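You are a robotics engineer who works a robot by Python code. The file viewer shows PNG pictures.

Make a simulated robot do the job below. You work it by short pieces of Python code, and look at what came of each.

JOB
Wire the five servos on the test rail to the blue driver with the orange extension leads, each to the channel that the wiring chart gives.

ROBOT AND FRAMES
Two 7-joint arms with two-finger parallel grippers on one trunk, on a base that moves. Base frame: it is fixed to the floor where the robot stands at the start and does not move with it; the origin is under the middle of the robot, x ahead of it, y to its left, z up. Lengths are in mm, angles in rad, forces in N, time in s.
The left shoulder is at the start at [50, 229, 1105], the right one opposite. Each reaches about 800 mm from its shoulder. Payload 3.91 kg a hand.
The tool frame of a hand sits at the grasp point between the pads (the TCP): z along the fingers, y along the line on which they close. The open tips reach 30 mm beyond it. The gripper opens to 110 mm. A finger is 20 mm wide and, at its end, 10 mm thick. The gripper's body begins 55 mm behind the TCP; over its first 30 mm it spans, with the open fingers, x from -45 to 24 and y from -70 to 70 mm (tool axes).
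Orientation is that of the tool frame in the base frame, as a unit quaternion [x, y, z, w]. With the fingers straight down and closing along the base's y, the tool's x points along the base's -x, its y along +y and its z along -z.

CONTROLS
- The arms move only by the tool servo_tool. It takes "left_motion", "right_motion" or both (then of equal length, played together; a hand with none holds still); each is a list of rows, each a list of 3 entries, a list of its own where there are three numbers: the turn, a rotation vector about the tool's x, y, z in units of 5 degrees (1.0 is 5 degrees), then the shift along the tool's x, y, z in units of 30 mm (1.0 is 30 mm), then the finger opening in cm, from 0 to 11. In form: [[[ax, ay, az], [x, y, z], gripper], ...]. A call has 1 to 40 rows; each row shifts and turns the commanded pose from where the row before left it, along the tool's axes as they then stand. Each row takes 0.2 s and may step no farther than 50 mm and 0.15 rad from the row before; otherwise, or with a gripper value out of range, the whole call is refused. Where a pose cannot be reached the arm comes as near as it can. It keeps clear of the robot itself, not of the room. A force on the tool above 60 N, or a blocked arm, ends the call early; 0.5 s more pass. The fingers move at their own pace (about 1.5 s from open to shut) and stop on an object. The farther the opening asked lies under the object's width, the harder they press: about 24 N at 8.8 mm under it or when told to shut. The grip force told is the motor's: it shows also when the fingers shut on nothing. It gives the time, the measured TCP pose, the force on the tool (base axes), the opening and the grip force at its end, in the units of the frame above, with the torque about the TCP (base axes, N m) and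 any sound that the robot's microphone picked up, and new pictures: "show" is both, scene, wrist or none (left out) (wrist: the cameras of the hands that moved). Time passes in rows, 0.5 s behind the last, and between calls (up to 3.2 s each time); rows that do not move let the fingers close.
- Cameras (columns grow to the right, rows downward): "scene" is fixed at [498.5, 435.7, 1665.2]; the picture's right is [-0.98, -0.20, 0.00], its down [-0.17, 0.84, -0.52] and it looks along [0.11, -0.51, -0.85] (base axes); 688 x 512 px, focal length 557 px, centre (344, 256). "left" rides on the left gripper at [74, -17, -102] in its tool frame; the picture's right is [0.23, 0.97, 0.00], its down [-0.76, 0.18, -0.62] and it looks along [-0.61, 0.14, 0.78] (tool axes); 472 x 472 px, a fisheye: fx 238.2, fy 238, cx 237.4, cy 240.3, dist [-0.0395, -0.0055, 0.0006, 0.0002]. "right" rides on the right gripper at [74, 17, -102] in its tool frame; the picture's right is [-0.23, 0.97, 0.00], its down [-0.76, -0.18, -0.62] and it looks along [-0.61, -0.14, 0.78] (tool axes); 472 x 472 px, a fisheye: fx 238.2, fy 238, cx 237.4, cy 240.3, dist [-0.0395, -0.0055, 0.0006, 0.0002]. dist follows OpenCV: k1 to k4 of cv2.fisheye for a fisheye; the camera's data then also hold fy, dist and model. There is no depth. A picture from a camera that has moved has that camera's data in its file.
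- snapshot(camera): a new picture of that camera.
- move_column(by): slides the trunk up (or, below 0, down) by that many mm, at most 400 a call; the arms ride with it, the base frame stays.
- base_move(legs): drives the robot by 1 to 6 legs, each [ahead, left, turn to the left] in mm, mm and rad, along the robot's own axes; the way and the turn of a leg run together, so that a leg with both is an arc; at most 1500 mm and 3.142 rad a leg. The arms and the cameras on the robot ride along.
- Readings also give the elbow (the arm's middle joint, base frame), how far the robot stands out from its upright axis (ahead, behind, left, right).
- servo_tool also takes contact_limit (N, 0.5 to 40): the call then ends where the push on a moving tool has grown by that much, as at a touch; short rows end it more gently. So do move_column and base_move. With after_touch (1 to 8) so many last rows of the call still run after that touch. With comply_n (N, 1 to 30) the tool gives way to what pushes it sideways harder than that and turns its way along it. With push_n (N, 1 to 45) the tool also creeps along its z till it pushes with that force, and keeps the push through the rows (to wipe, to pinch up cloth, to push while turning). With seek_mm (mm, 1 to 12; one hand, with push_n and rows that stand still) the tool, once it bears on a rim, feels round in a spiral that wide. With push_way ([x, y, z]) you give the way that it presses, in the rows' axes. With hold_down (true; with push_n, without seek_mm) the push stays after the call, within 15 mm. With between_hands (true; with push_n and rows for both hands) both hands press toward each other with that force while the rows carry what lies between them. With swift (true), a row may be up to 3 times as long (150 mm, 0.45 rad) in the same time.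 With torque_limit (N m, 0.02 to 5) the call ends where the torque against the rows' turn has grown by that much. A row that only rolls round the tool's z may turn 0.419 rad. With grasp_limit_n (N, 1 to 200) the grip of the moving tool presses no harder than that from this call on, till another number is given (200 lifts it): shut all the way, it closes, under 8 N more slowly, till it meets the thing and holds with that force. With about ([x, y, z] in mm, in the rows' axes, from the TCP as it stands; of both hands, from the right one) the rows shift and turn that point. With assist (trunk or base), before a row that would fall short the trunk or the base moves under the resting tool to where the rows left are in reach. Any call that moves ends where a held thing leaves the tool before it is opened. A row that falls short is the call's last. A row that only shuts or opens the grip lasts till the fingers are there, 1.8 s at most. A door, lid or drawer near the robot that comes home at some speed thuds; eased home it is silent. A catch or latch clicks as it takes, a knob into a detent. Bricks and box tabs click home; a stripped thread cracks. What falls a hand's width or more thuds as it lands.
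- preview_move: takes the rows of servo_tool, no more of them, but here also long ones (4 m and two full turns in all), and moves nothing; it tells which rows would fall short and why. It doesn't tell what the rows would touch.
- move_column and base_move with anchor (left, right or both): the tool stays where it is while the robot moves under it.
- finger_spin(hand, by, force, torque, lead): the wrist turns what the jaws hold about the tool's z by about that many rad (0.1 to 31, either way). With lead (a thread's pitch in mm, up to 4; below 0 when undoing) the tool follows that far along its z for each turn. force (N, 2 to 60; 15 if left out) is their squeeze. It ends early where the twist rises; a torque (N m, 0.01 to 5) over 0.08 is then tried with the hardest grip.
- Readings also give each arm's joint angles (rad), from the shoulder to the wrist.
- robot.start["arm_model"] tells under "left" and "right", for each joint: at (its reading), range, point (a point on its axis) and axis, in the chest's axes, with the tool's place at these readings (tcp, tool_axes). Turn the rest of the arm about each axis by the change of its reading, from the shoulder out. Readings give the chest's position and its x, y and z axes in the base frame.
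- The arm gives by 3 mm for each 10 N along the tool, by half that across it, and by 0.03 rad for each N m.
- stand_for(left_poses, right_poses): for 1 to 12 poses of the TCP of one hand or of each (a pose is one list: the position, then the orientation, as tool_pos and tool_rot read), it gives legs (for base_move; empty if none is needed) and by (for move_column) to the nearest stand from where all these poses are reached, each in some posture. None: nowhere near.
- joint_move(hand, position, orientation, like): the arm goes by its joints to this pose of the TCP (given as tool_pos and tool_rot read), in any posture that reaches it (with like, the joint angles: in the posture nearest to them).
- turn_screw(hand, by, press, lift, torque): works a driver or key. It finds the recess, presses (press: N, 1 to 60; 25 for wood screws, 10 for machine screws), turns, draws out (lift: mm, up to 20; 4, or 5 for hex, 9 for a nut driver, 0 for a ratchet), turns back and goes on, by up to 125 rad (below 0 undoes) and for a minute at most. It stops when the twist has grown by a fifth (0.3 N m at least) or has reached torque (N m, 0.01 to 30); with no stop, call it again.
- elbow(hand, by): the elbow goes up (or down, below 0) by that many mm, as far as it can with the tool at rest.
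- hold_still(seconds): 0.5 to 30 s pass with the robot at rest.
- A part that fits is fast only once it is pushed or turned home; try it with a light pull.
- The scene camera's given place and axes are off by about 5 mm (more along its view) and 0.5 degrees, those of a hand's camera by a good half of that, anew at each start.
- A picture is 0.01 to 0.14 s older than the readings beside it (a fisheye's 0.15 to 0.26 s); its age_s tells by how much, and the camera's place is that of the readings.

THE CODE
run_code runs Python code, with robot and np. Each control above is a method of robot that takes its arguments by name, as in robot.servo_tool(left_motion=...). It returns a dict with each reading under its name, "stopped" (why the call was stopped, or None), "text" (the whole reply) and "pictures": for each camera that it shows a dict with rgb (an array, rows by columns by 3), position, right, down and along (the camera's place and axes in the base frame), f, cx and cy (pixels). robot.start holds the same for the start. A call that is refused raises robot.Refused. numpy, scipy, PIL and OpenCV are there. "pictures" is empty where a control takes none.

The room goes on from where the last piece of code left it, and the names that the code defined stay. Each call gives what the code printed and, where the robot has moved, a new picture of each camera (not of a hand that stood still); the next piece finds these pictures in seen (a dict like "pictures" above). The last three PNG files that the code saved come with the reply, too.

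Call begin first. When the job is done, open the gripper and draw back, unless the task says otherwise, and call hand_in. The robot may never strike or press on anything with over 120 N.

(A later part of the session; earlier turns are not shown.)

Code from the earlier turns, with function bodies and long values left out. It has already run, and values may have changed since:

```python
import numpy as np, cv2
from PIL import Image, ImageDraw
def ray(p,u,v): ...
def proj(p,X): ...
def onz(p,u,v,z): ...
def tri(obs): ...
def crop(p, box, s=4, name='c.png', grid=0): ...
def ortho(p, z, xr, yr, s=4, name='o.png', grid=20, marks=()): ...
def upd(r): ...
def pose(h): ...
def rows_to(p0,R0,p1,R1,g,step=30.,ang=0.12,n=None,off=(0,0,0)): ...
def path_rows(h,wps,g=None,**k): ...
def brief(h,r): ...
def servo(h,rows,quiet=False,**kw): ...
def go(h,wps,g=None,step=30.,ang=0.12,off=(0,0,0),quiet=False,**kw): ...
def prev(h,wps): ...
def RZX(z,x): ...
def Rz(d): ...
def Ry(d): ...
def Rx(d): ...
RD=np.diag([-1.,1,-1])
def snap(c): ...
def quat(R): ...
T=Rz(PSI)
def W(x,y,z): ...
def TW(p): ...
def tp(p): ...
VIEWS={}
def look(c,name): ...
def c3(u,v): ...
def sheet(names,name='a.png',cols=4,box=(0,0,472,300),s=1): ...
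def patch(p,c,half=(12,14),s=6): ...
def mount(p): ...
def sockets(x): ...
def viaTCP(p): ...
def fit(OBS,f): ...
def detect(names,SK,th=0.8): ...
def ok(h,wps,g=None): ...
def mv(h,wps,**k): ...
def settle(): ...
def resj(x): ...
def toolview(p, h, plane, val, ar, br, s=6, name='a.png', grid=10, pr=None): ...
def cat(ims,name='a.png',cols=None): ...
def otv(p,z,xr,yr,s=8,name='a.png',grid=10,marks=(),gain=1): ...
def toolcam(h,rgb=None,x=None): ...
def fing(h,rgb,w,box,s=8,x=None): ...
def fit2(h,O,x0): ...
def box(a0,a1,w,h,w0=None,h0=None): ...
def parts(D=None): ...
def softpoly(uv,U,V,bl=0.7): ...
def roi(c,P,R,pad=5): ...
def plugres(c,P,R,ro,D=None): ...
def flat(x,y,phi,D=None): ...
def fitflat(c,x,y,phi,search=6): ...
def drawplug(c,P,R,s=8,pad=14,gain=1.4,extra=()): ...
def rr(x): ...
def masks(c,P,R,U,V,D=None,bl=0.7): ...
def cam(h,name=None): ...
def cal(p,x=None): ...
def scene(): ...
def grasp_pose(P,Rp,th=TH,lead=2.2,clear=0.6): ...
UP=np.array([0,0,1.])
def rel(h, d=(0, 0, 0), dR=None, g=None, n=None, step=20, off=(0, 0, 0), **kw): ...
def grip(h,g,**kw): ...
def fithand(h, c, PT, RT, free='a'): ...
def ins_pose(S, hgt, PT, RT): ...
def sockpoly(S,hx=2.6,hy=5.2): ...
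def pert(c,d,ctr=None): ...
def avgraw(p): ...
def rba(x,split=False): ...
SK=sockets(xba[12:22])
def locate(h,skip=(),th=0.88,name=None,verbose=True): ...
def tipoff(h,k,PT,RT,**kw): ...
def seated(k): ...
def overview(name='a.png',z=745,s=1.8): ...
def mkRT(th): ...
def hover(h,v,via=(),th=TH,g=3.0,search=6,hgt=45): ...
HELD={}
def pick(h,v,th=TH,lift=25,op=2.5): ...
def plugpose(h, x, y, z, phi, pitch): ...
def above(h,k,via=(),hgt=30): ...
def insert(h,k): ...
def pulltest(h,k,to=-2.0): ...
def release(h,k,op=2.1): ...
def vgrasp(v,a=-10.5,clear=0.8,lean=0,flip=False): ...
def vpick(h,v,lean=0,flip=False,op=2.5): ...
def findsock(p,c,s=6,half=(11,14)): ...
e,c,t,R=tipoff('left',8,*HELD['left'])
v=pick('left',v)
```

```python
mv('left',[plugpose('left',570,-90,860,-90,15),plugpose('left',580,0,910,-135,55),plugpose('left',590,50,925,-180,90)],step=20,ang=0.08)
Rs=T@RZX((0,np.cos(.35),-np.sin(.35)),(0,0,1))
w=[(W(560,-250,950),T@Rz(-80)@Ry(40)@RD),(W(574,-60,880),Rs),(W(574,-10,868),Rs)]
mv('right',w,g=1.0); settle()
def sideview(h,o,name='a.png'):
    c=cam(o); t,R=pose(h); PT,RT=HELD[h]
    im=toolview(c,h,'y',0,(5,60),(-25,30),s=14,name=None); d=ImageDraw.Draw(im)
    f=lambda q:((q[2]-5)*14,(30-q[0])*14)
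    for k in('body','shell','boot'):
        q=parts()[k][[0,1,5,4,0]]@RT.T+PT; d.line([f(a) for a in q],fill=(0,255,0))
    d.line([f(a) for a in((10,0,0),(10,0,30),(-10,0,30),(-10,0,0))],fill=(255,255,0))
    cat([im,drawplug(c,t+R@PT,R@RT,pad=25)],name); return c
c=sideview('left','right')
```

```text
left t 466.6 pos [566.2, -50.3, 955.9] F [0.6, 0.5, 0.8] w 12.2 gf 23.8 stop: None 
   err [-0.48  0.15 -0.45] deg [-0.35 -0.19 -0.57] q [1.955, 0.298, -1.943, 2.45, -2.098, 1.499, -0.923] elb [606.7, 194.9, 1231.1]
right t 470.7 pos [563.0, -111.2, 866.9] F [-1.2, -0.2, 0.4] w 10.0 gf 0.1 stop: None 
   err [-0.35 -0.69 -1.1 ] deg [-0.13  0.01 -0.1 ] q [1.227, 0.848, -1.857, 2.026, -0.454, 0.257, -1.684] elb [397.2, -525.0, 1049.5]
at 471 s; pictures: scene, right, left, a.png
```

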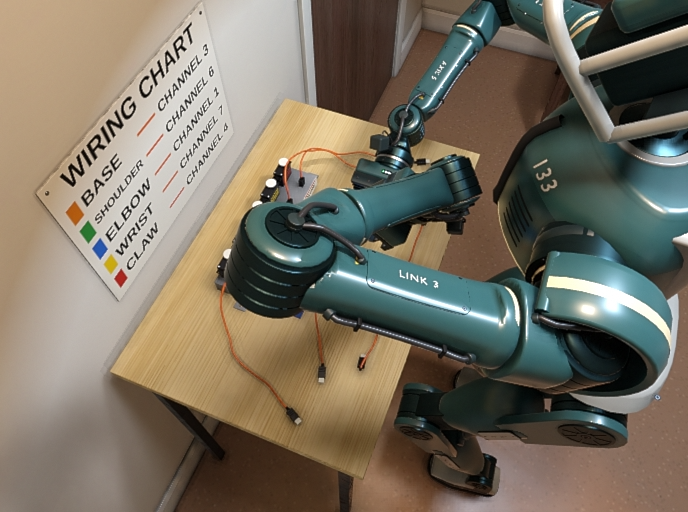

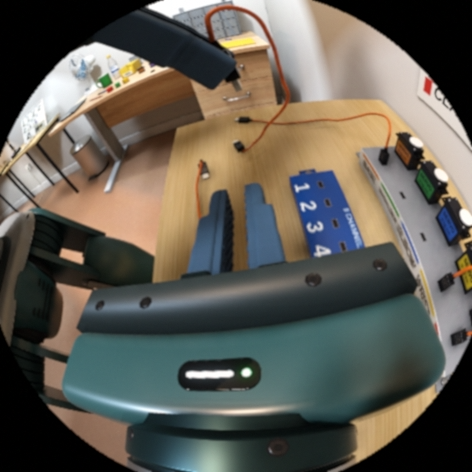

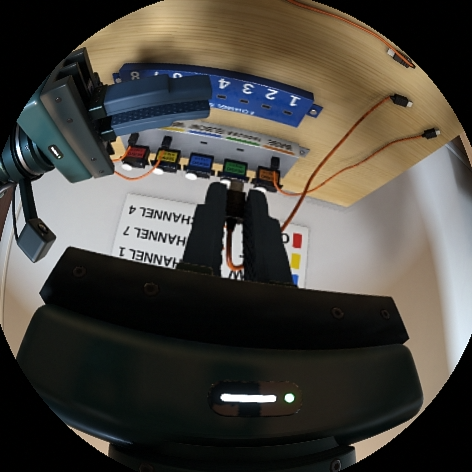

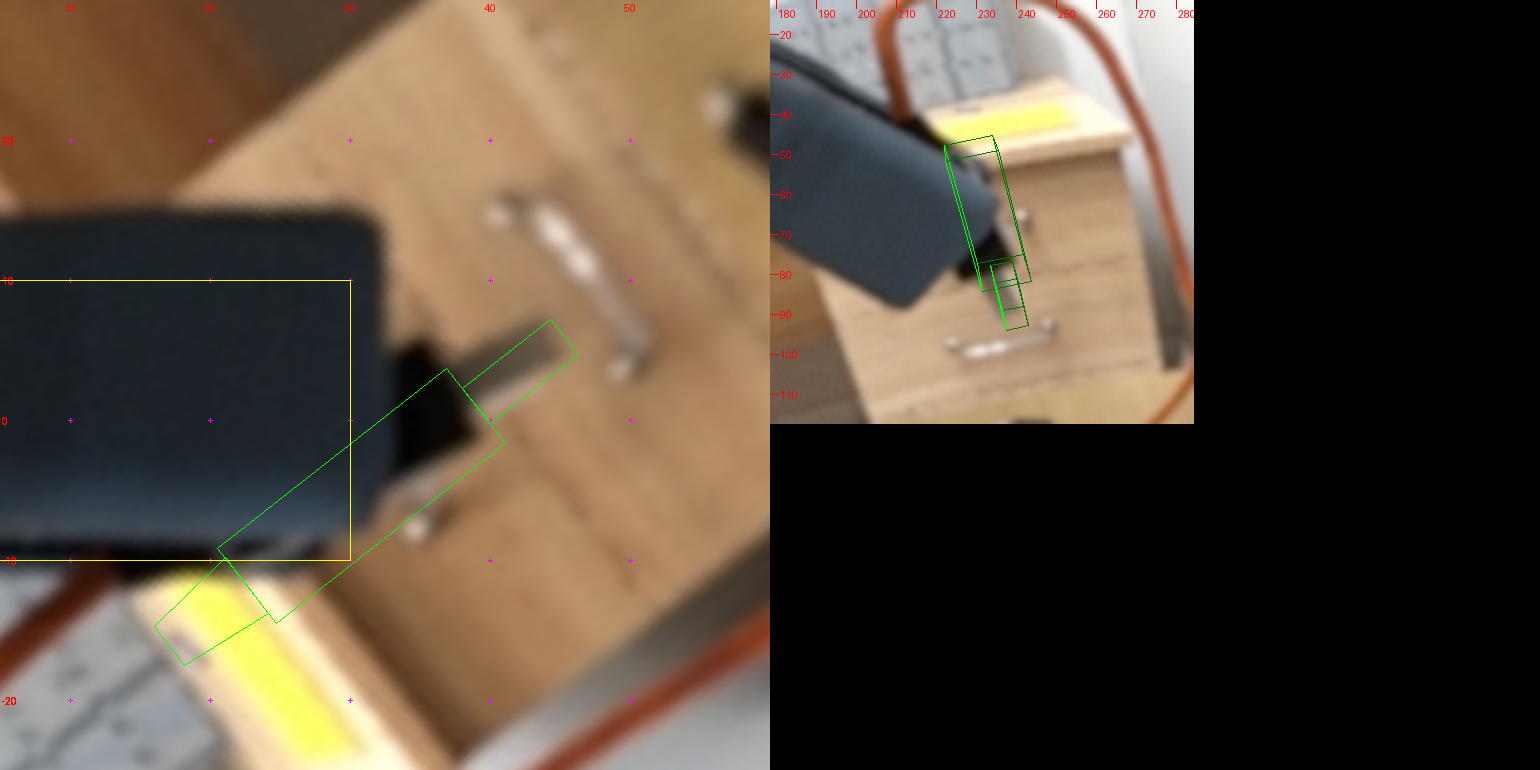

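```python
PT0,RT0=HELD['left']; RT=mkRT(26.)
cl=cam('left')
def edges(h,c,PT,RT):
    tc=toolcam(h,c['rgb']); return drawplug(tc,PT,RT,gain=2.2)
print(PT0)
# earlier well-lit picture after lift is in 'seen' history; use geometry instead
PT=PT0+RT0@np.array([0.0,0,-0.07]); HELD['left']=(PT,RT)
c=sideview('left','right'); 
print('tip',PT+RT@[8,0,0],'old tip',PT0+RT0@[8,0,0])
edges('left',cl,PT,RT).save('b.png')
im=toolview(c,'left','y',0,(5,60),(-25,30),s=14,name=None)
print(toolcam('left')['position'], pose('left')[1].T@(c['position']-pose('left')[0]))
```

```text
[ 0.98  0.29 39.02]
tip [ 4.43  0.29 46.25] old tip [ 5.9   0.29 45.32]
[ 69.33 -14.41 -97.92] [ -28.33 -133.08    3.15]
at 471 s; pictures: a.png, b.png
```

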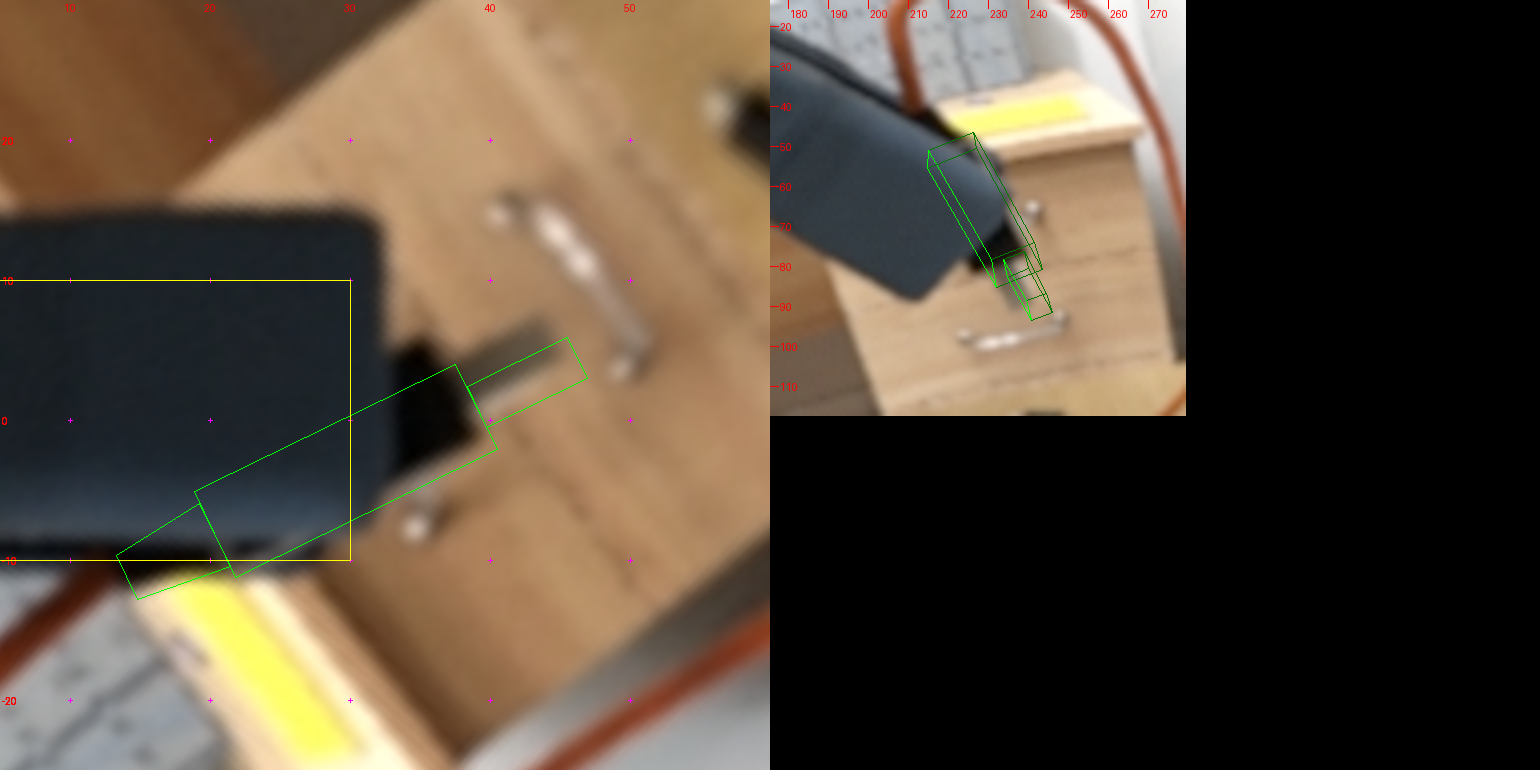

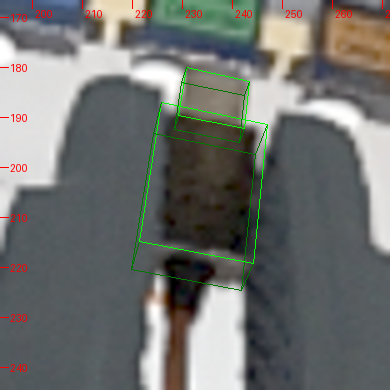

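```python
RT=mkRT(27.); PT=PT+np.array([0.6,0,-1.1]); HELD['left']=(PT,RT)
mv('right',[(W(560,-150,900),Rs),(W(540,-330,980),T@Rz(-70)@Ry(30)@RD),(W(520,-400,1000),T@Rz(-40)@RD)],quiet=True)
e=above('left',9,via=[plugpose('left',690,55,890,-180,90)])
```

```text
left t 478.3 pos [740.8, -68.6, 842.6] F [0.2, 0.5, -0.1] w 12.1 gf 24.0 stop: None 
   err [0.49 0.58 1.25] deg [ 0.09 -0.08 -0.15] q [1.71, 0.358, -2.075, 1.745, -2.047, 1.056, -1.543] elb [621.9, 214.8, 1146.1]
 locate left [0, 1, 2, 3, 9, 10] rms 0.09 vs reading [-0.13  0.2  -0.63]
 tip-S [ 0.2   1.11 30.52] rot err deg [ 0.11  0.02 -0.09]
at 479 s; pictures: scene, right, left, a.png
```

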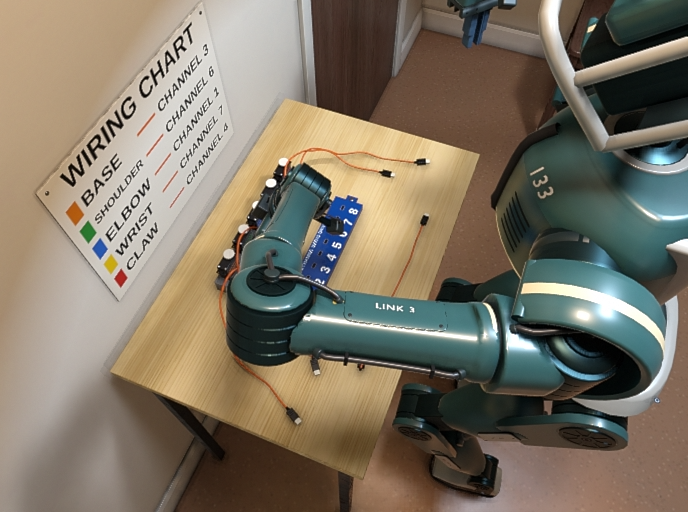

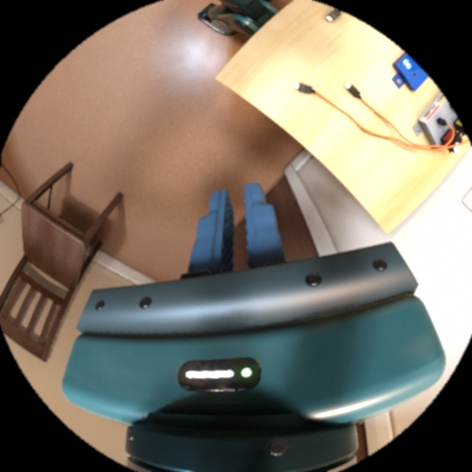

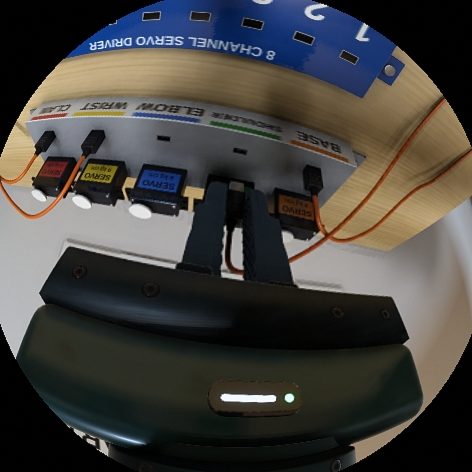

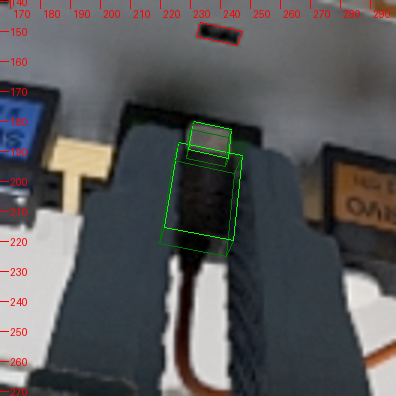

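```python
if insert('left',9): print(pulltest('left',9))
```

```text
tip-S [ 0.2   1.11 30.52] rot err deg [ 0.11  0.02 -0.08]
 locate left [0, 1, 2, 3, 9, 10] rms 0.09 vs reading [-0.22 -0.38 -0.24]
 tip-S [-0.32  0.17  6.31] rot err deg [ 0.02 -0.01 -0.14]
 locate left [0, 1, 2, 3, 4, 10] rms 0.07 vs reading [-0.68 -0.65  0.01]
 tip-S [-0.92 -1.27  4.27] rot err deg [ 0.13 -0.07 -0.11]
 locate left [0, 1, 2, 3, 10] rms 0.09 vs reading [-0.53  1.25 -0.77]
 tip-S [0.03 0.92 2.78] rot err deg [ 0.03 -0.   -0.09]
 locate left [0, 1, 2, 3, 10] rms 0.08 vs reading [-0.17  0.29 -0.67]
 tip-S [ 0.39 -0.14  2.77] rot err deg [ 0.04  0.01 -0.12]
left t 486.9 pos [741.9, -68.5, 809.4] F [0.3, -1.4, 0.1] w 12.1 gf 23.8 stop: stopped in row 14 (left hand): the force on the tool changed by as much as was asked; the commanded pose now lies on the row's line, as far along as the tool got 
 tip-S [-0.03 -0.14 -3.22] rot err deg [-0.    0.04 -0.1 ]
left t 491.2 pos [739.2, -68.8, 801.3] F [-0.1, 2.5, 8.9] w 12.1 gf 23.8 stop: None SOUND [('heard', 'snap')]
 tip-S [-0.11 -0.24 -8.69] rot err deg [ 0.14 -0.62  0.01]
snap True depth -8.688675983895337
  Fz 4.8   Fz 2.5   Fz 1.8   Fz -0.2   Fz -3.3 
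 tip-S [-0.16 -0.2  -8.66] rot err deg [ 0.1 -0.  -0.1]
(-3.3, np.float64(-8.664312961633414))
at 497 s; pictures: scene, left, a.png
```

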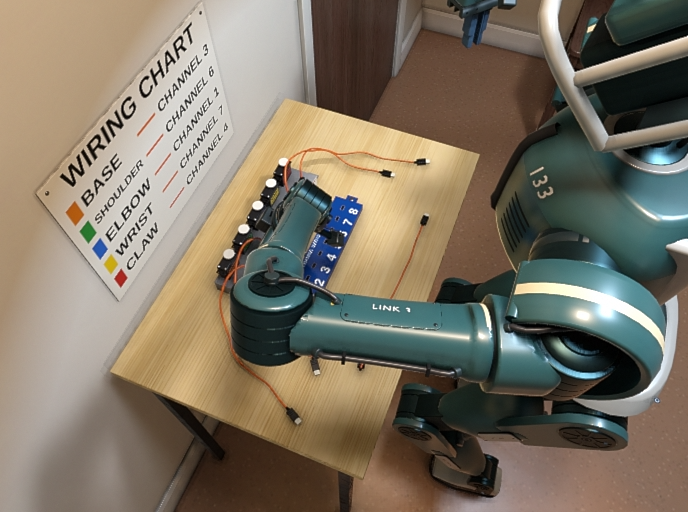

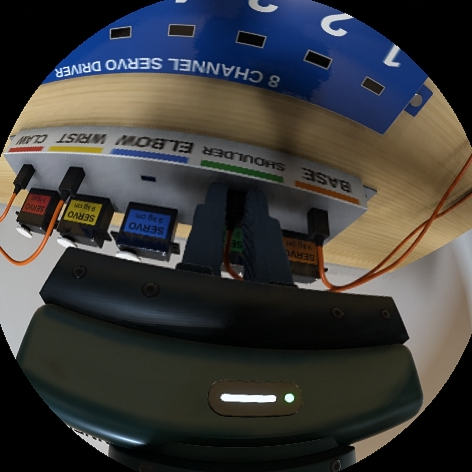

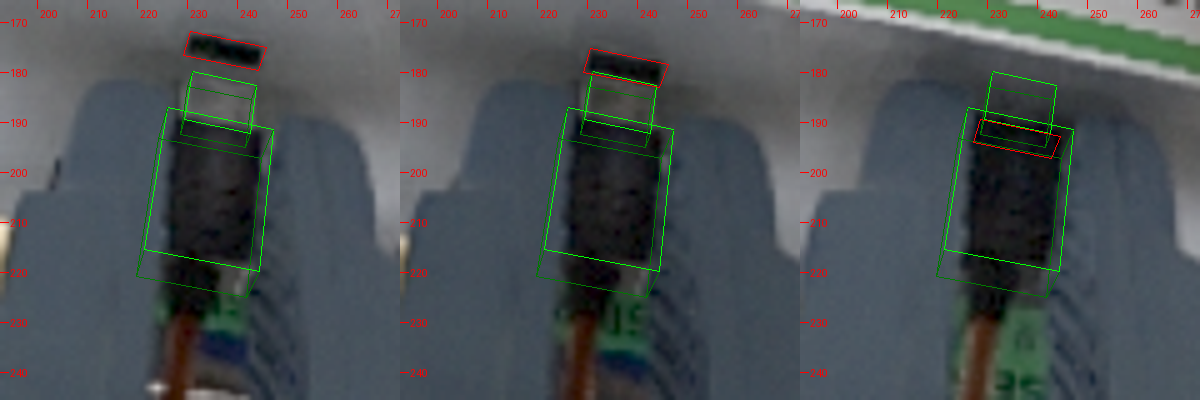

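```python
release('left',9)
mv('left',[(W(630,40,910),T@Ry(-15)@RD)],quiet=True)
v=hover('left',(500,-147,270),via=[(W(560,-20,900),T@Rz(60)@Ry(25)@RD)])
```

```text
left t 498.1 pos [739.7, -68.8, 801.7] F [-0.5, -0.4, -0.6] w 20.8 gf 0.1 stop: None 
left t 501.0 pos [711.9, -63.1, 841.5] F [0.4, 0.0, -0.2] w 20.8 gf 0.0 stop: None 
 locate left [0, 1, 2, 3, 4, 5, 10] rms 0.07 vs reading [-1.37 -0.93  0.42]
left t 506.5 pos [473.6, -204.9, 810.5] F [-0.7, 0.8, 0.3] w 30.3 gf 0.1 stop: None 
   err [ 1.52 -4.   -1.45] deg [-0.12 -0.11  0.05] q [1.049, 0.393, -1.761, 2.042, -2.419, 0.579, 0.302] elb [582.2, 225.0, 970.9]
plug [ 499.65 -147.02  270.32]
at 507 s; pictures: scene, left, b.png, a.png
```

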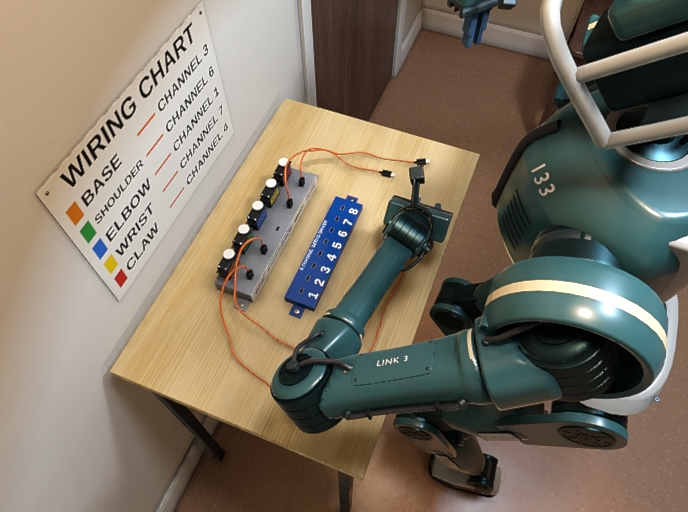

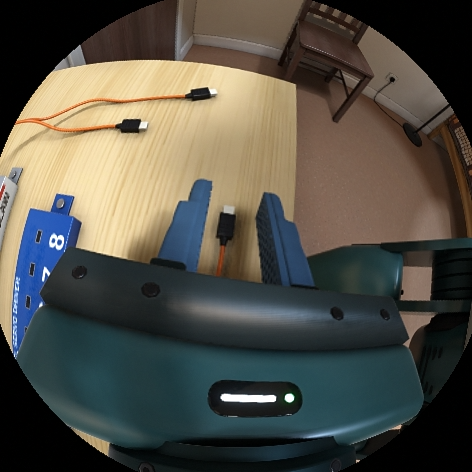

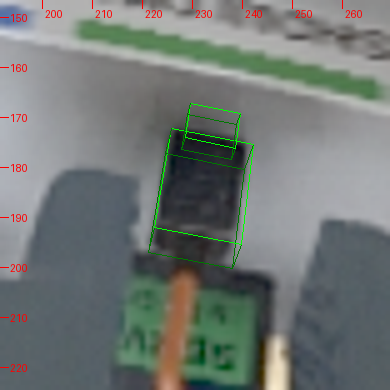

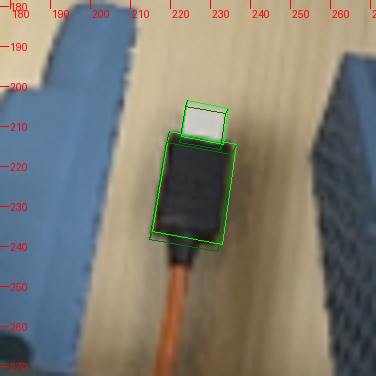

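```python
v=pick('left',v)
```

```text
plug [ 500.88 -149.43  269.96]
left t 511.5 pos [472.1, -203.4, 766.5] F [-0.2, 0.6, 1.3] w 24.8 gf 0.1 stop: stopped in row 8 (left hand): the force on the tool changed by as much as was asked; the commanded pose now lies on the row's line, as far along as the tool got 
corner [ 500.44 -134.91  740.13]
plug [ 500.17 -148.74  269.98] trim [-0.27  0.72  0.38]
left t 513.0 pos [472.1, -203.4, 766.5] F [0.5, 0.2, -0.3] w 11.9 gf 24.3 stop: None 
in hand [-0.66 -0.21]
left t 514.7 pos [472.3, -202.9, 792.8] F [0.3, 0.2, 0.8] w 11.9 gf 23.7 stop: None 
after lift [-0.01  0.14]
at 515 s; pictures: scene, left, a.png
```

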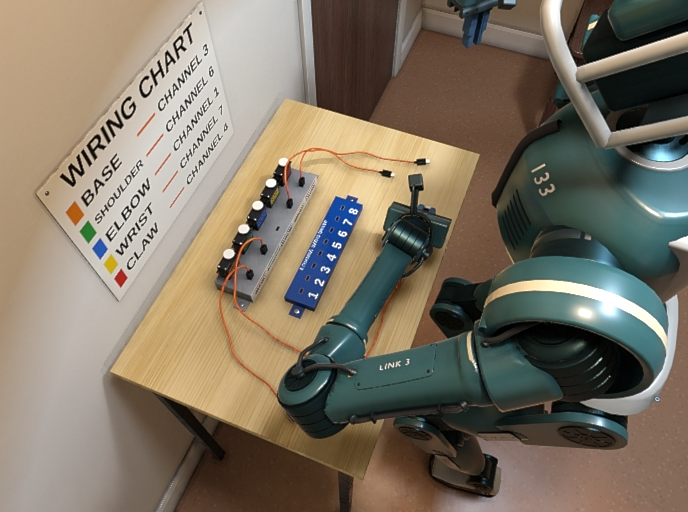

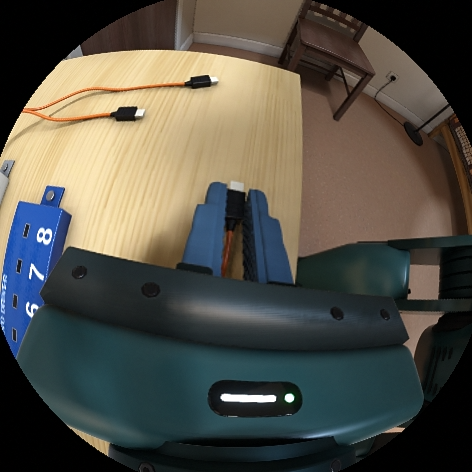

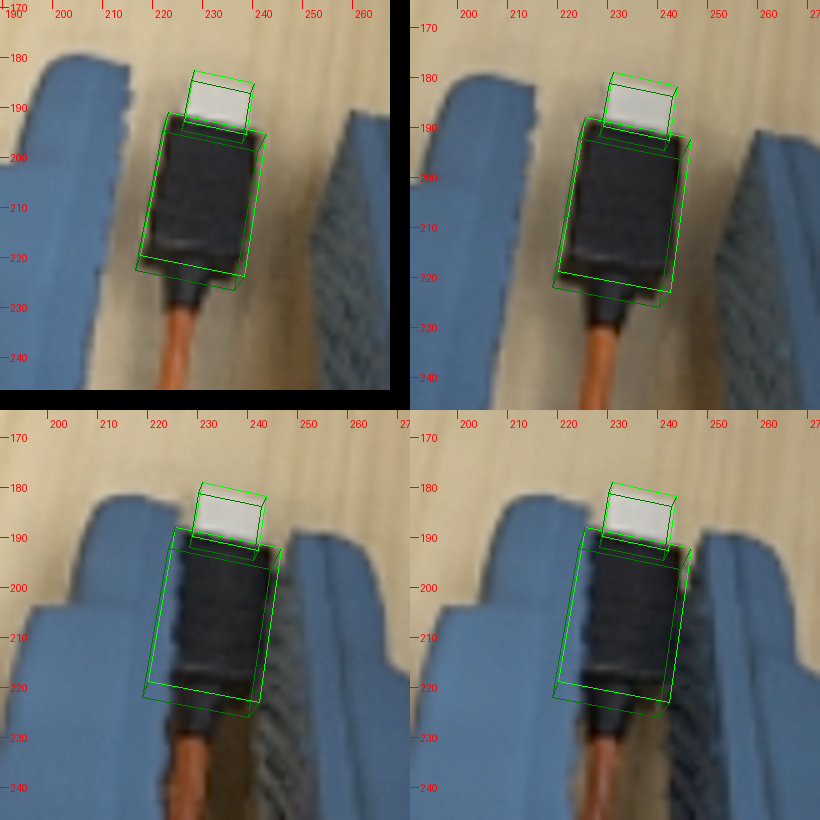

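```python
mv('left',[plugpose('left',505,-260,800,-90,0)],step=10)
mv('left',[plugpose('left',540,-150,860,-90,15),plugpose('left',570,-20,910,-135,55),plugpose('left',590,50,925,-180,90)],step=20,ang=0.08)
w=[(W(560,-250,950),T@Rz(-80)@Ry(40)@RD),(W(574,-60,880),Rs),(W(574,-10,868),Rs)]
mv('right',w,g=1.0); settle()
c=sideview('left','right')
```

```text
left t 518.1 pos [457.2, -314.9, 821.8] F [0.0, 0.2, 0.3] w 11.8 gf 23.5 stop: None 
   err [-0.08 -1.18 -1.45] deg [0.07 0.06 0.05] q [1.037, 0.033, -1.7, 1.749, -2.375, 0.653, 0.325] elb [578.3, 117.5, 961.6]
left t 525.1 pos [568.0, -47.9, 956.2] F [-0.1, -0.2, -0.6] w 11.9 gf 24.1 stop: None 
   err [ 1.3   2.47 -0.13] deg [-0.47  0.08 -0.5 ] q [1.936, 0.326, -1.902, 2.454, -2.086, 1.524, -0.956] elb [608.5, 204.7, 1220.1]
right t 529.3 pos [562.7, -110.2, 869.3] F [0.0, -0.2, 0.1] w 10.0 gf 0.1 stop: None 
   err [-0.65  0.31  1.3 ] deg [ 0.05 -0.01  0.2 ] q [1.096, 0.878, -1.674, 2.049, -0.826, 0.319, -1.342] elb [379.9, -529.7, 1022.2]
at 530 s; pictures: scene, right, left, a.png
```

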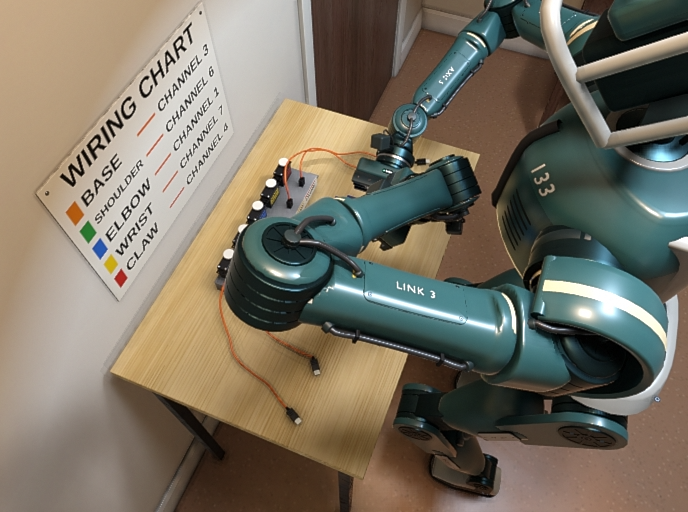

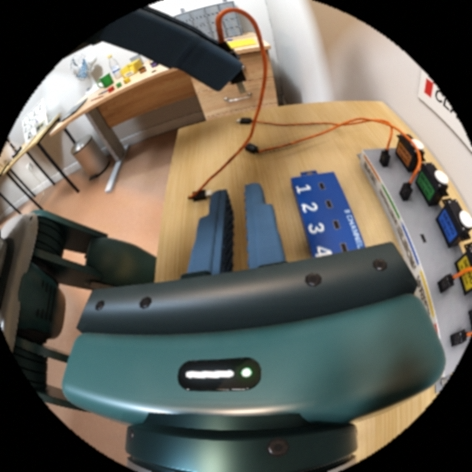

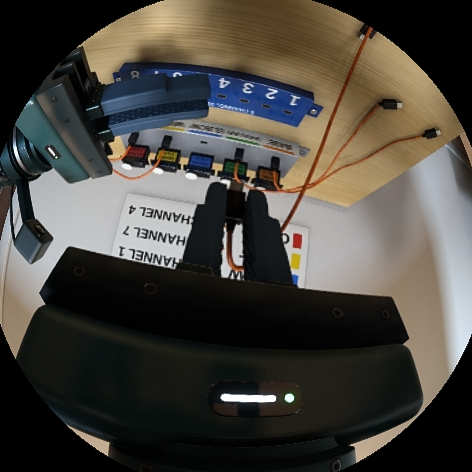

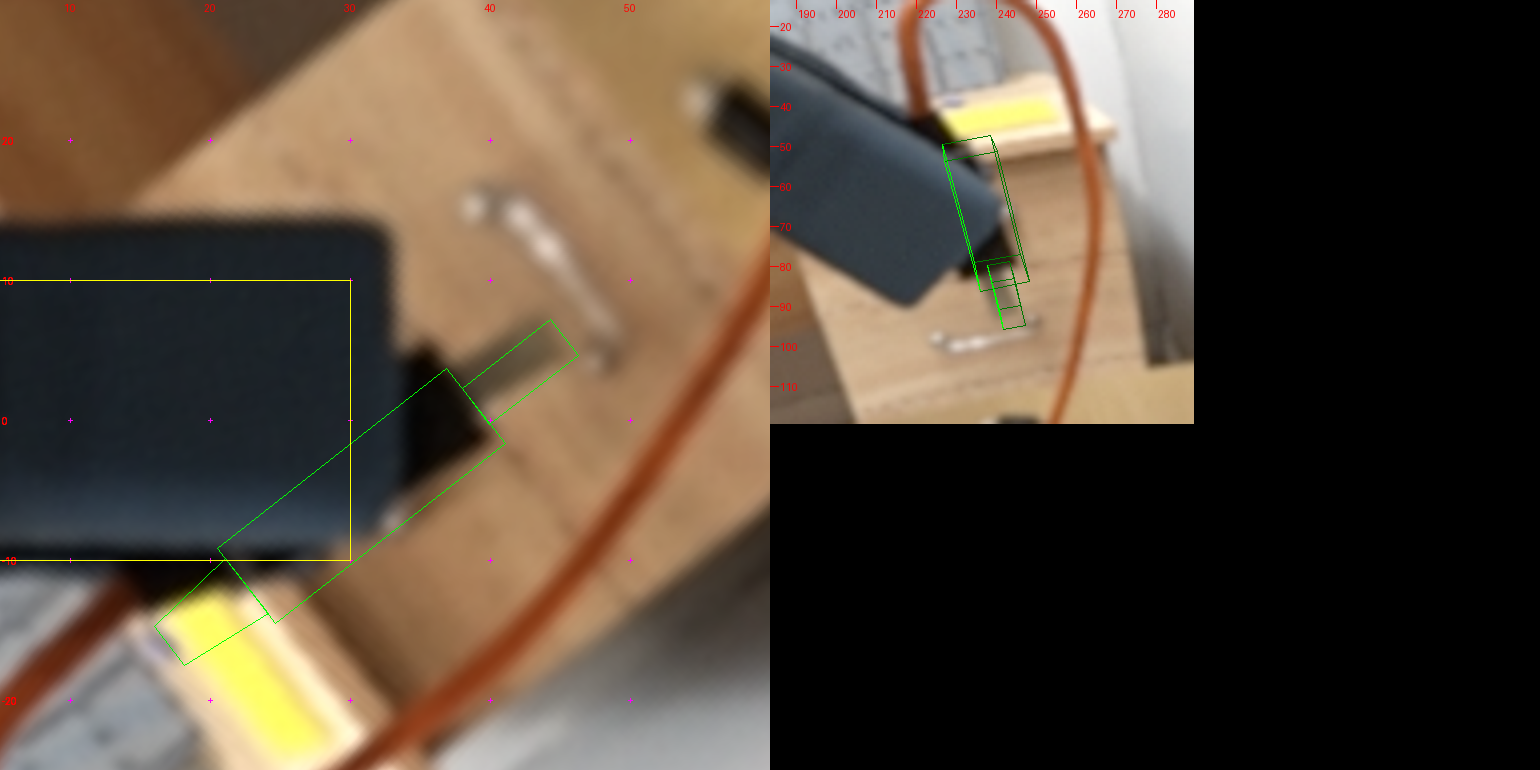

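```python
PT,RT=HELD['left']; print(PT); RT=mkRT(30.); PT=np.array([1.6,PT[1],38.0]); HELD['left']=(PT,RT)
cl=cam('left'); edges('left',cl,PT,RT).save('b.png')
mv('right',[(W(560,-150,900),Rs),(W(540,-330,980),T@Rz(-70)@Ry(30)@RD),(W(520,-400,1000),T@Rz(-40)@RD)],quiet=True)
e=above('left',10,via=[plugpose('left',670,10,890,-180,90)])
```

```text
[ 0.97  0.21 39.  ]
left t 536.9 pos [729.9, -125.0, 838.9] F [0.4, 0.0, 0.6] w 11.9 gf 24.3 stop: None 
   err [ 1.5   0.9  -1.65] deg [ 0.14 -0.04 -0.2 ] q [1.644, 0.202, -2.018, 1.656, -2.11, 1.131, -1.461] elb [624.6, 165.3, 1132.4]
 locate left [1, 2, 3, 4, 5, 10] rms 0.04 vs reading [-0.97  0.18 -0.03]
 tip-S [ 0.09  1.48 28.4 ] rot err deg [ 0.16  0.06 -0.09]
at 537 s; pictures: scene, right, left, b.png, a.png
```

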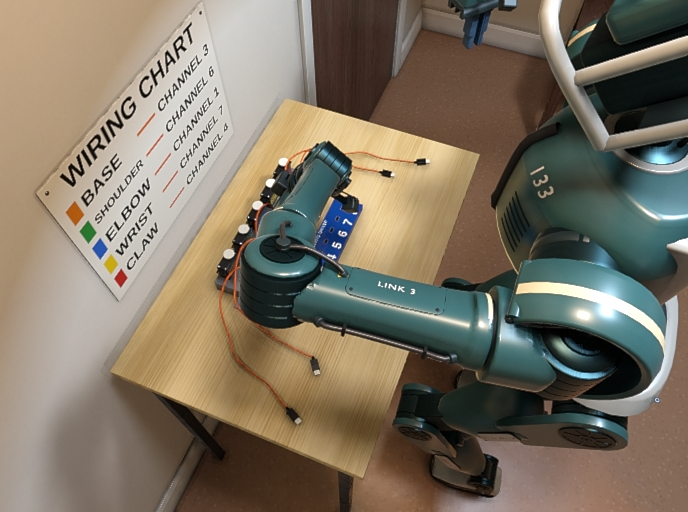

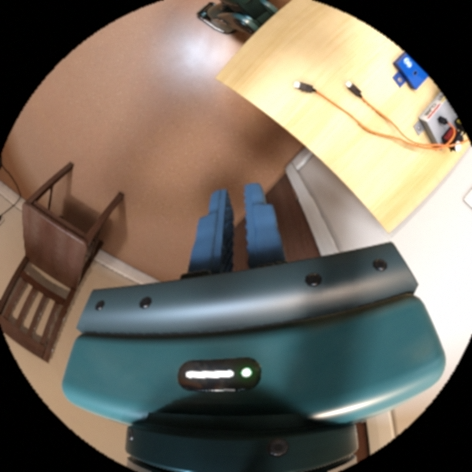

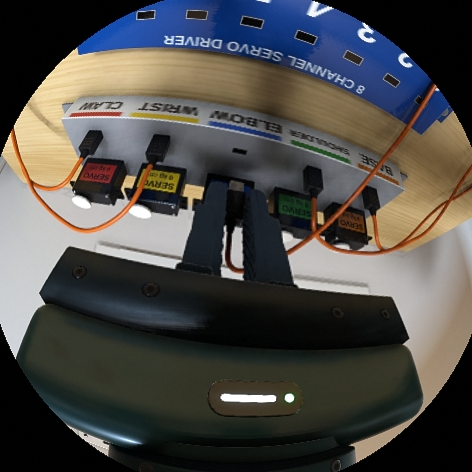

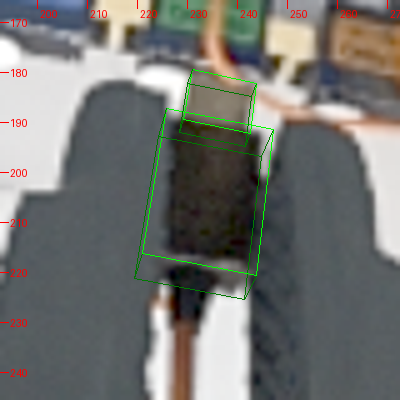

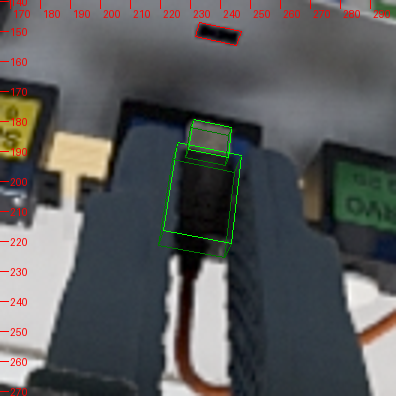

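```python
if insert('left',10): print(pulltest('left',10))
```

```text
tip-S [ 0.09  1.48 28.4 ] rot err deg [ 0.16  0.06 -0.09]
 locate left [0, 1, 2, 3, 4, 5, 10] rms 0.06 vs reading [-1.65  0.07  0.27]
 tip-S [-0.23 -0.66  5.7 ] rot err deg [ 0.2   0.06 -0.06]
 locate left [0, 1, 2, 3, 4, 5] rms 0.03 vs reading [-1.25 -0.59  0.18]
 tip-S [0.36 0.73 3.93] rot err deg [ 0.19  0.   -0.07]
 locate left [0, 1, 2, 3, 4, 5] rms 0.03 vs reading [-0.95 -0.22  0.41]
 tip-S [-0.25 -0.67  3.87] rot err deg [ 0.21  0.01 -0.07]
 locate left [0, 1, 2, 3, 4, 5] rms 0.04 vs reading [-1.09  0.36 -0.22]
 tip-S [0.36 0.77 3.83] rot err deg [ 0.23  0.02 -0.06]
left t 545.2 pos [729.4, -125.2, 807.6] F [-0.9, -0.4, -0.1] w 11.8 gf 24.1 stop: stopped in row 13 (left hand): the force on the tool changed by as much as was asked; the commanded pose now lies on the row's line, as far along as the tool got 
 tip-S [ 0.05  0.6  -2.44] rot err deg [ 0.19  0.03 -0.1 ]
left t 549.9 pos [729.9, -126.0, 801.9] F [-3.6, 1.3, 9.9] w 11.8 gf 24.1 stop: None SOUND [('heard', 'snap')]
 tip-S [-0.05  0.23 -8.69] rot err deg [ 0.24 -0.37 -0.09]
snap True depth -8.685194207556833
  Fz 8.3   Fz 2.7   Fz 0.9   Fz 0.2   Fz -1.8   Fz -2.2 
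 tip-S [-0.14  0.2  -8.66] rot err deg [-0.02  0.06 -0.21]
(-2.2, np.float64(-8.658108220980239))
at 557 s; pictures: scene, left, a.png
```

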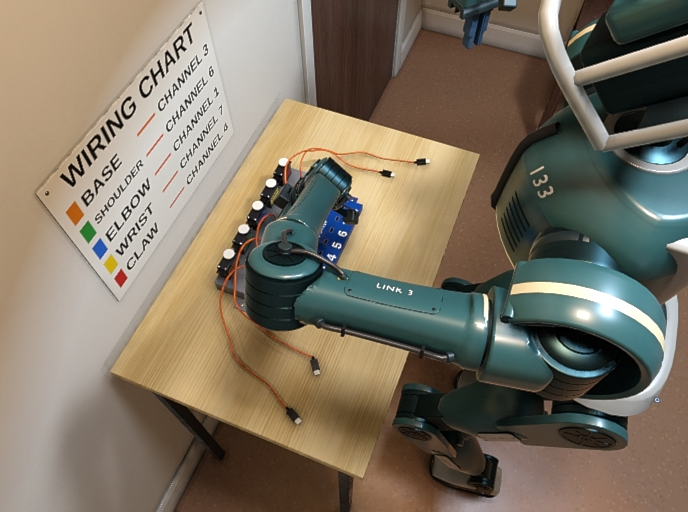

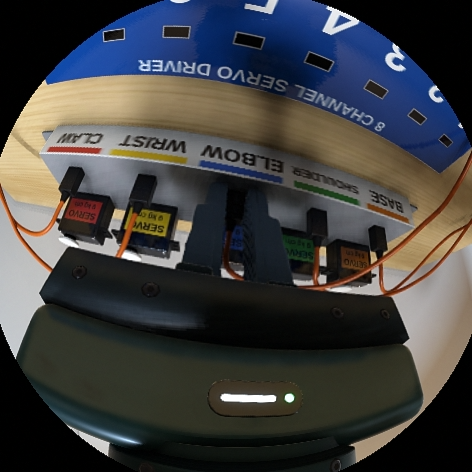

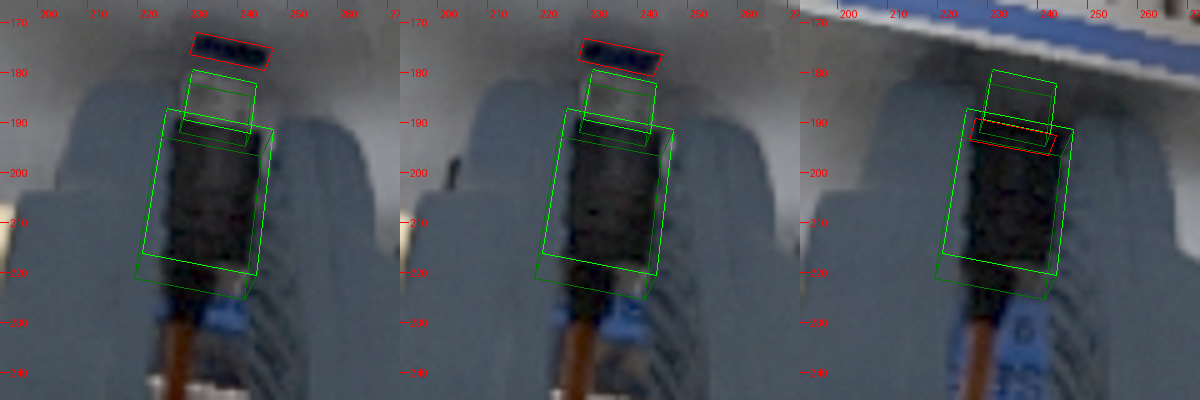

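```python
release('left',10)
mv('left',[(W(650,-10,900),T@Ry(-20)@RD),(W(590,0,940),T@RD)],quiet=True,step=15); settle(); cA=cam('left','ovA')
mv('left',[(W(600,170,950),T@Rz(20)@RD)],quiet=True); settle(); cB=cam('left','ovB')
mv('left',[(W(560,380,1000),T@Rz(40)@RD),(W(480,460,1020),T@Rz(40)@RD)],quiet=True); settle(); cs=overview(); VIEWS['ovS']=cs
crop(cB,(40,0,400,260),3,'c.png');
```

```text
left t 557.6 pos [729.3, -124.9, 803.2] F [0.6, 1.0, 1.2] w 21.1 gf 0.0 stop: None 
left t 560.4 pos [698.9, -119.9, 841.8] F [0.7, 0.1, 0.5] w 21.1 gf 0.1 stop: None 
 locate left [0, 1, 2, 4, 5, 6, 7] rms 0.05 vs reading [-0.08 -0.08 -0.82]
at 569 s; pictures: scene, left, b.png, a.png, c.png
```

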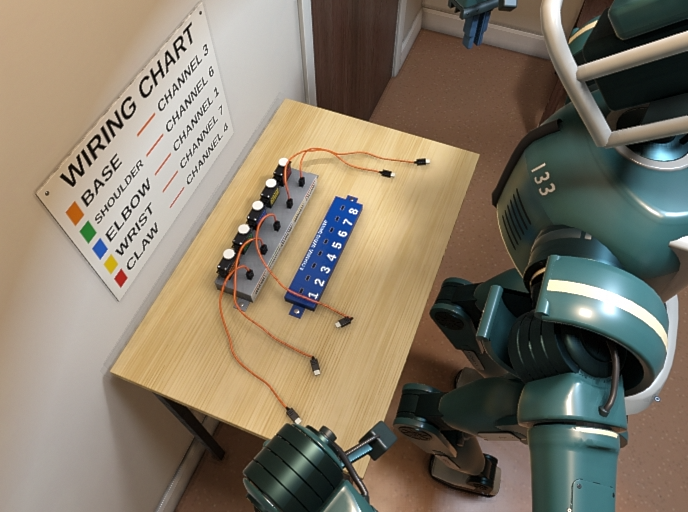

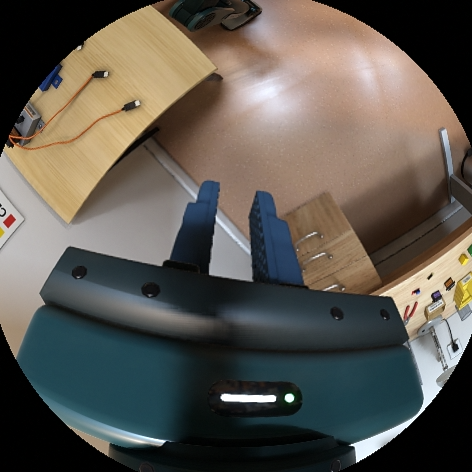

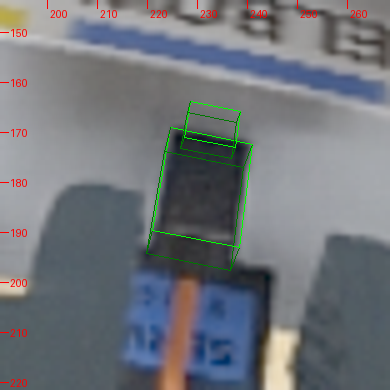

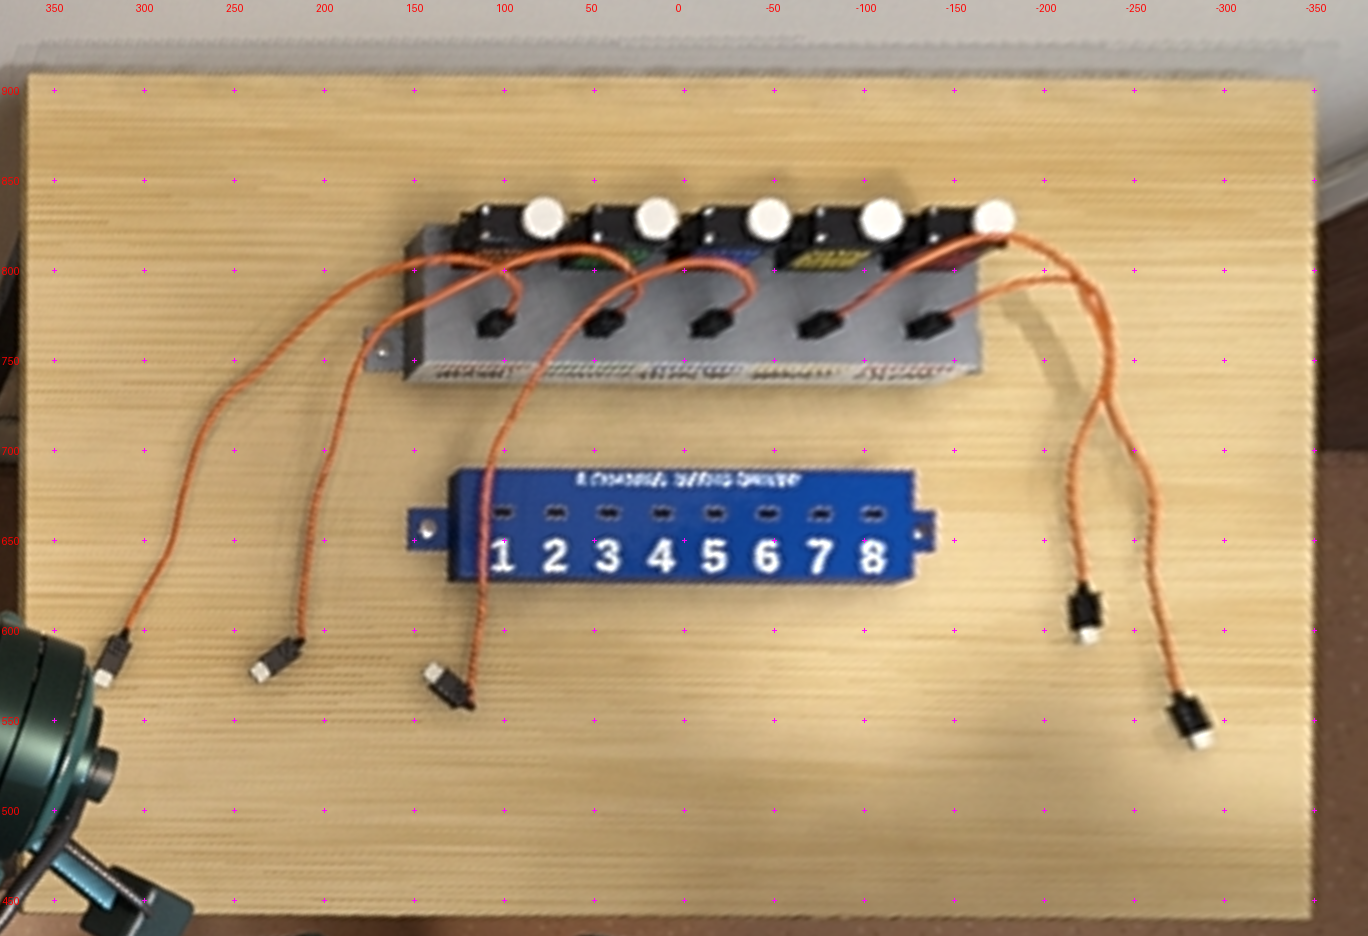

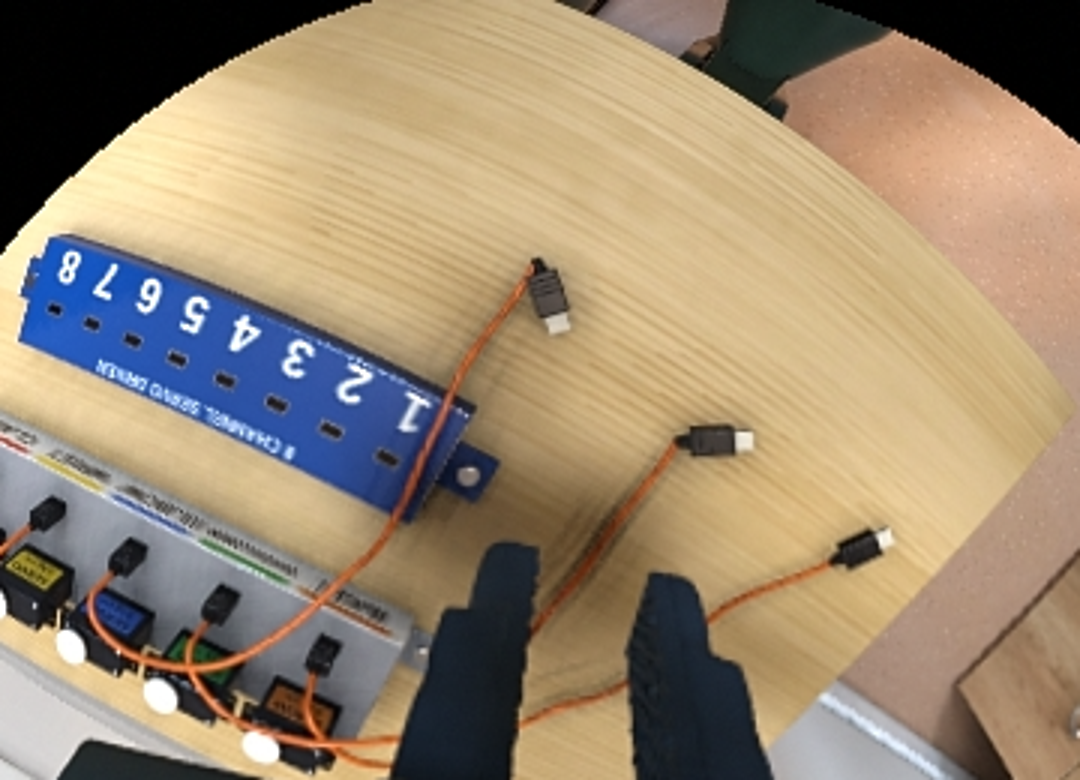

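```python
FE={}
for nm,c,v0 in(('ELBOW',cB,(573,137,50)),('SHOULDER',cB,(580,231,125)),('BASE',cB,(578,321,150)),('WRIST',cs,(602,-223,185)),('CLAW',cs,(544,-285,205))):
    FE[nm]=fitflat(c,*v0); print(nm,FE[nm])
v=FE['ELBOW']; gp,Rg=vgrasp(v,a=3,flip=True)
mv('left',[(W(560,300,960),T@Rz(50)@RD),(gp+UP*110,Rg),(gp+UP*35,Rg)],g=2.4); settle()
c=cam('left'); v=fitflat(c,*v,search=3); print(v); drawplug(c,*flat(*v),pad=30).save('a.png')
```

```text
ELBOW [573.34 134.19  48.99]
SHOULDER [577.98 229.39 127.93]
BASE [575.04 318.17 153.36]
WRIST [ 600.25 -225.1   187.17]
CLAW [ 542.99 -286.14  208.4 ]
left t 573.3 pos [590.6, 32.2, 803.5] F [0.0, 0.7, -0.5] w 23.9 gf 0.1 stop: None 
   err [ 0.27 -1.25 -2.3 ] deg [0.29 0.22 0.26] q [1.424, 0.723, -1.857, 2.114, -1.866, 1.311, -0.834] elb [585.9, 319.9, 1077.7]
[575.68 136.45  48.22]
at 574 s; pictures: scene, left, a.png
```

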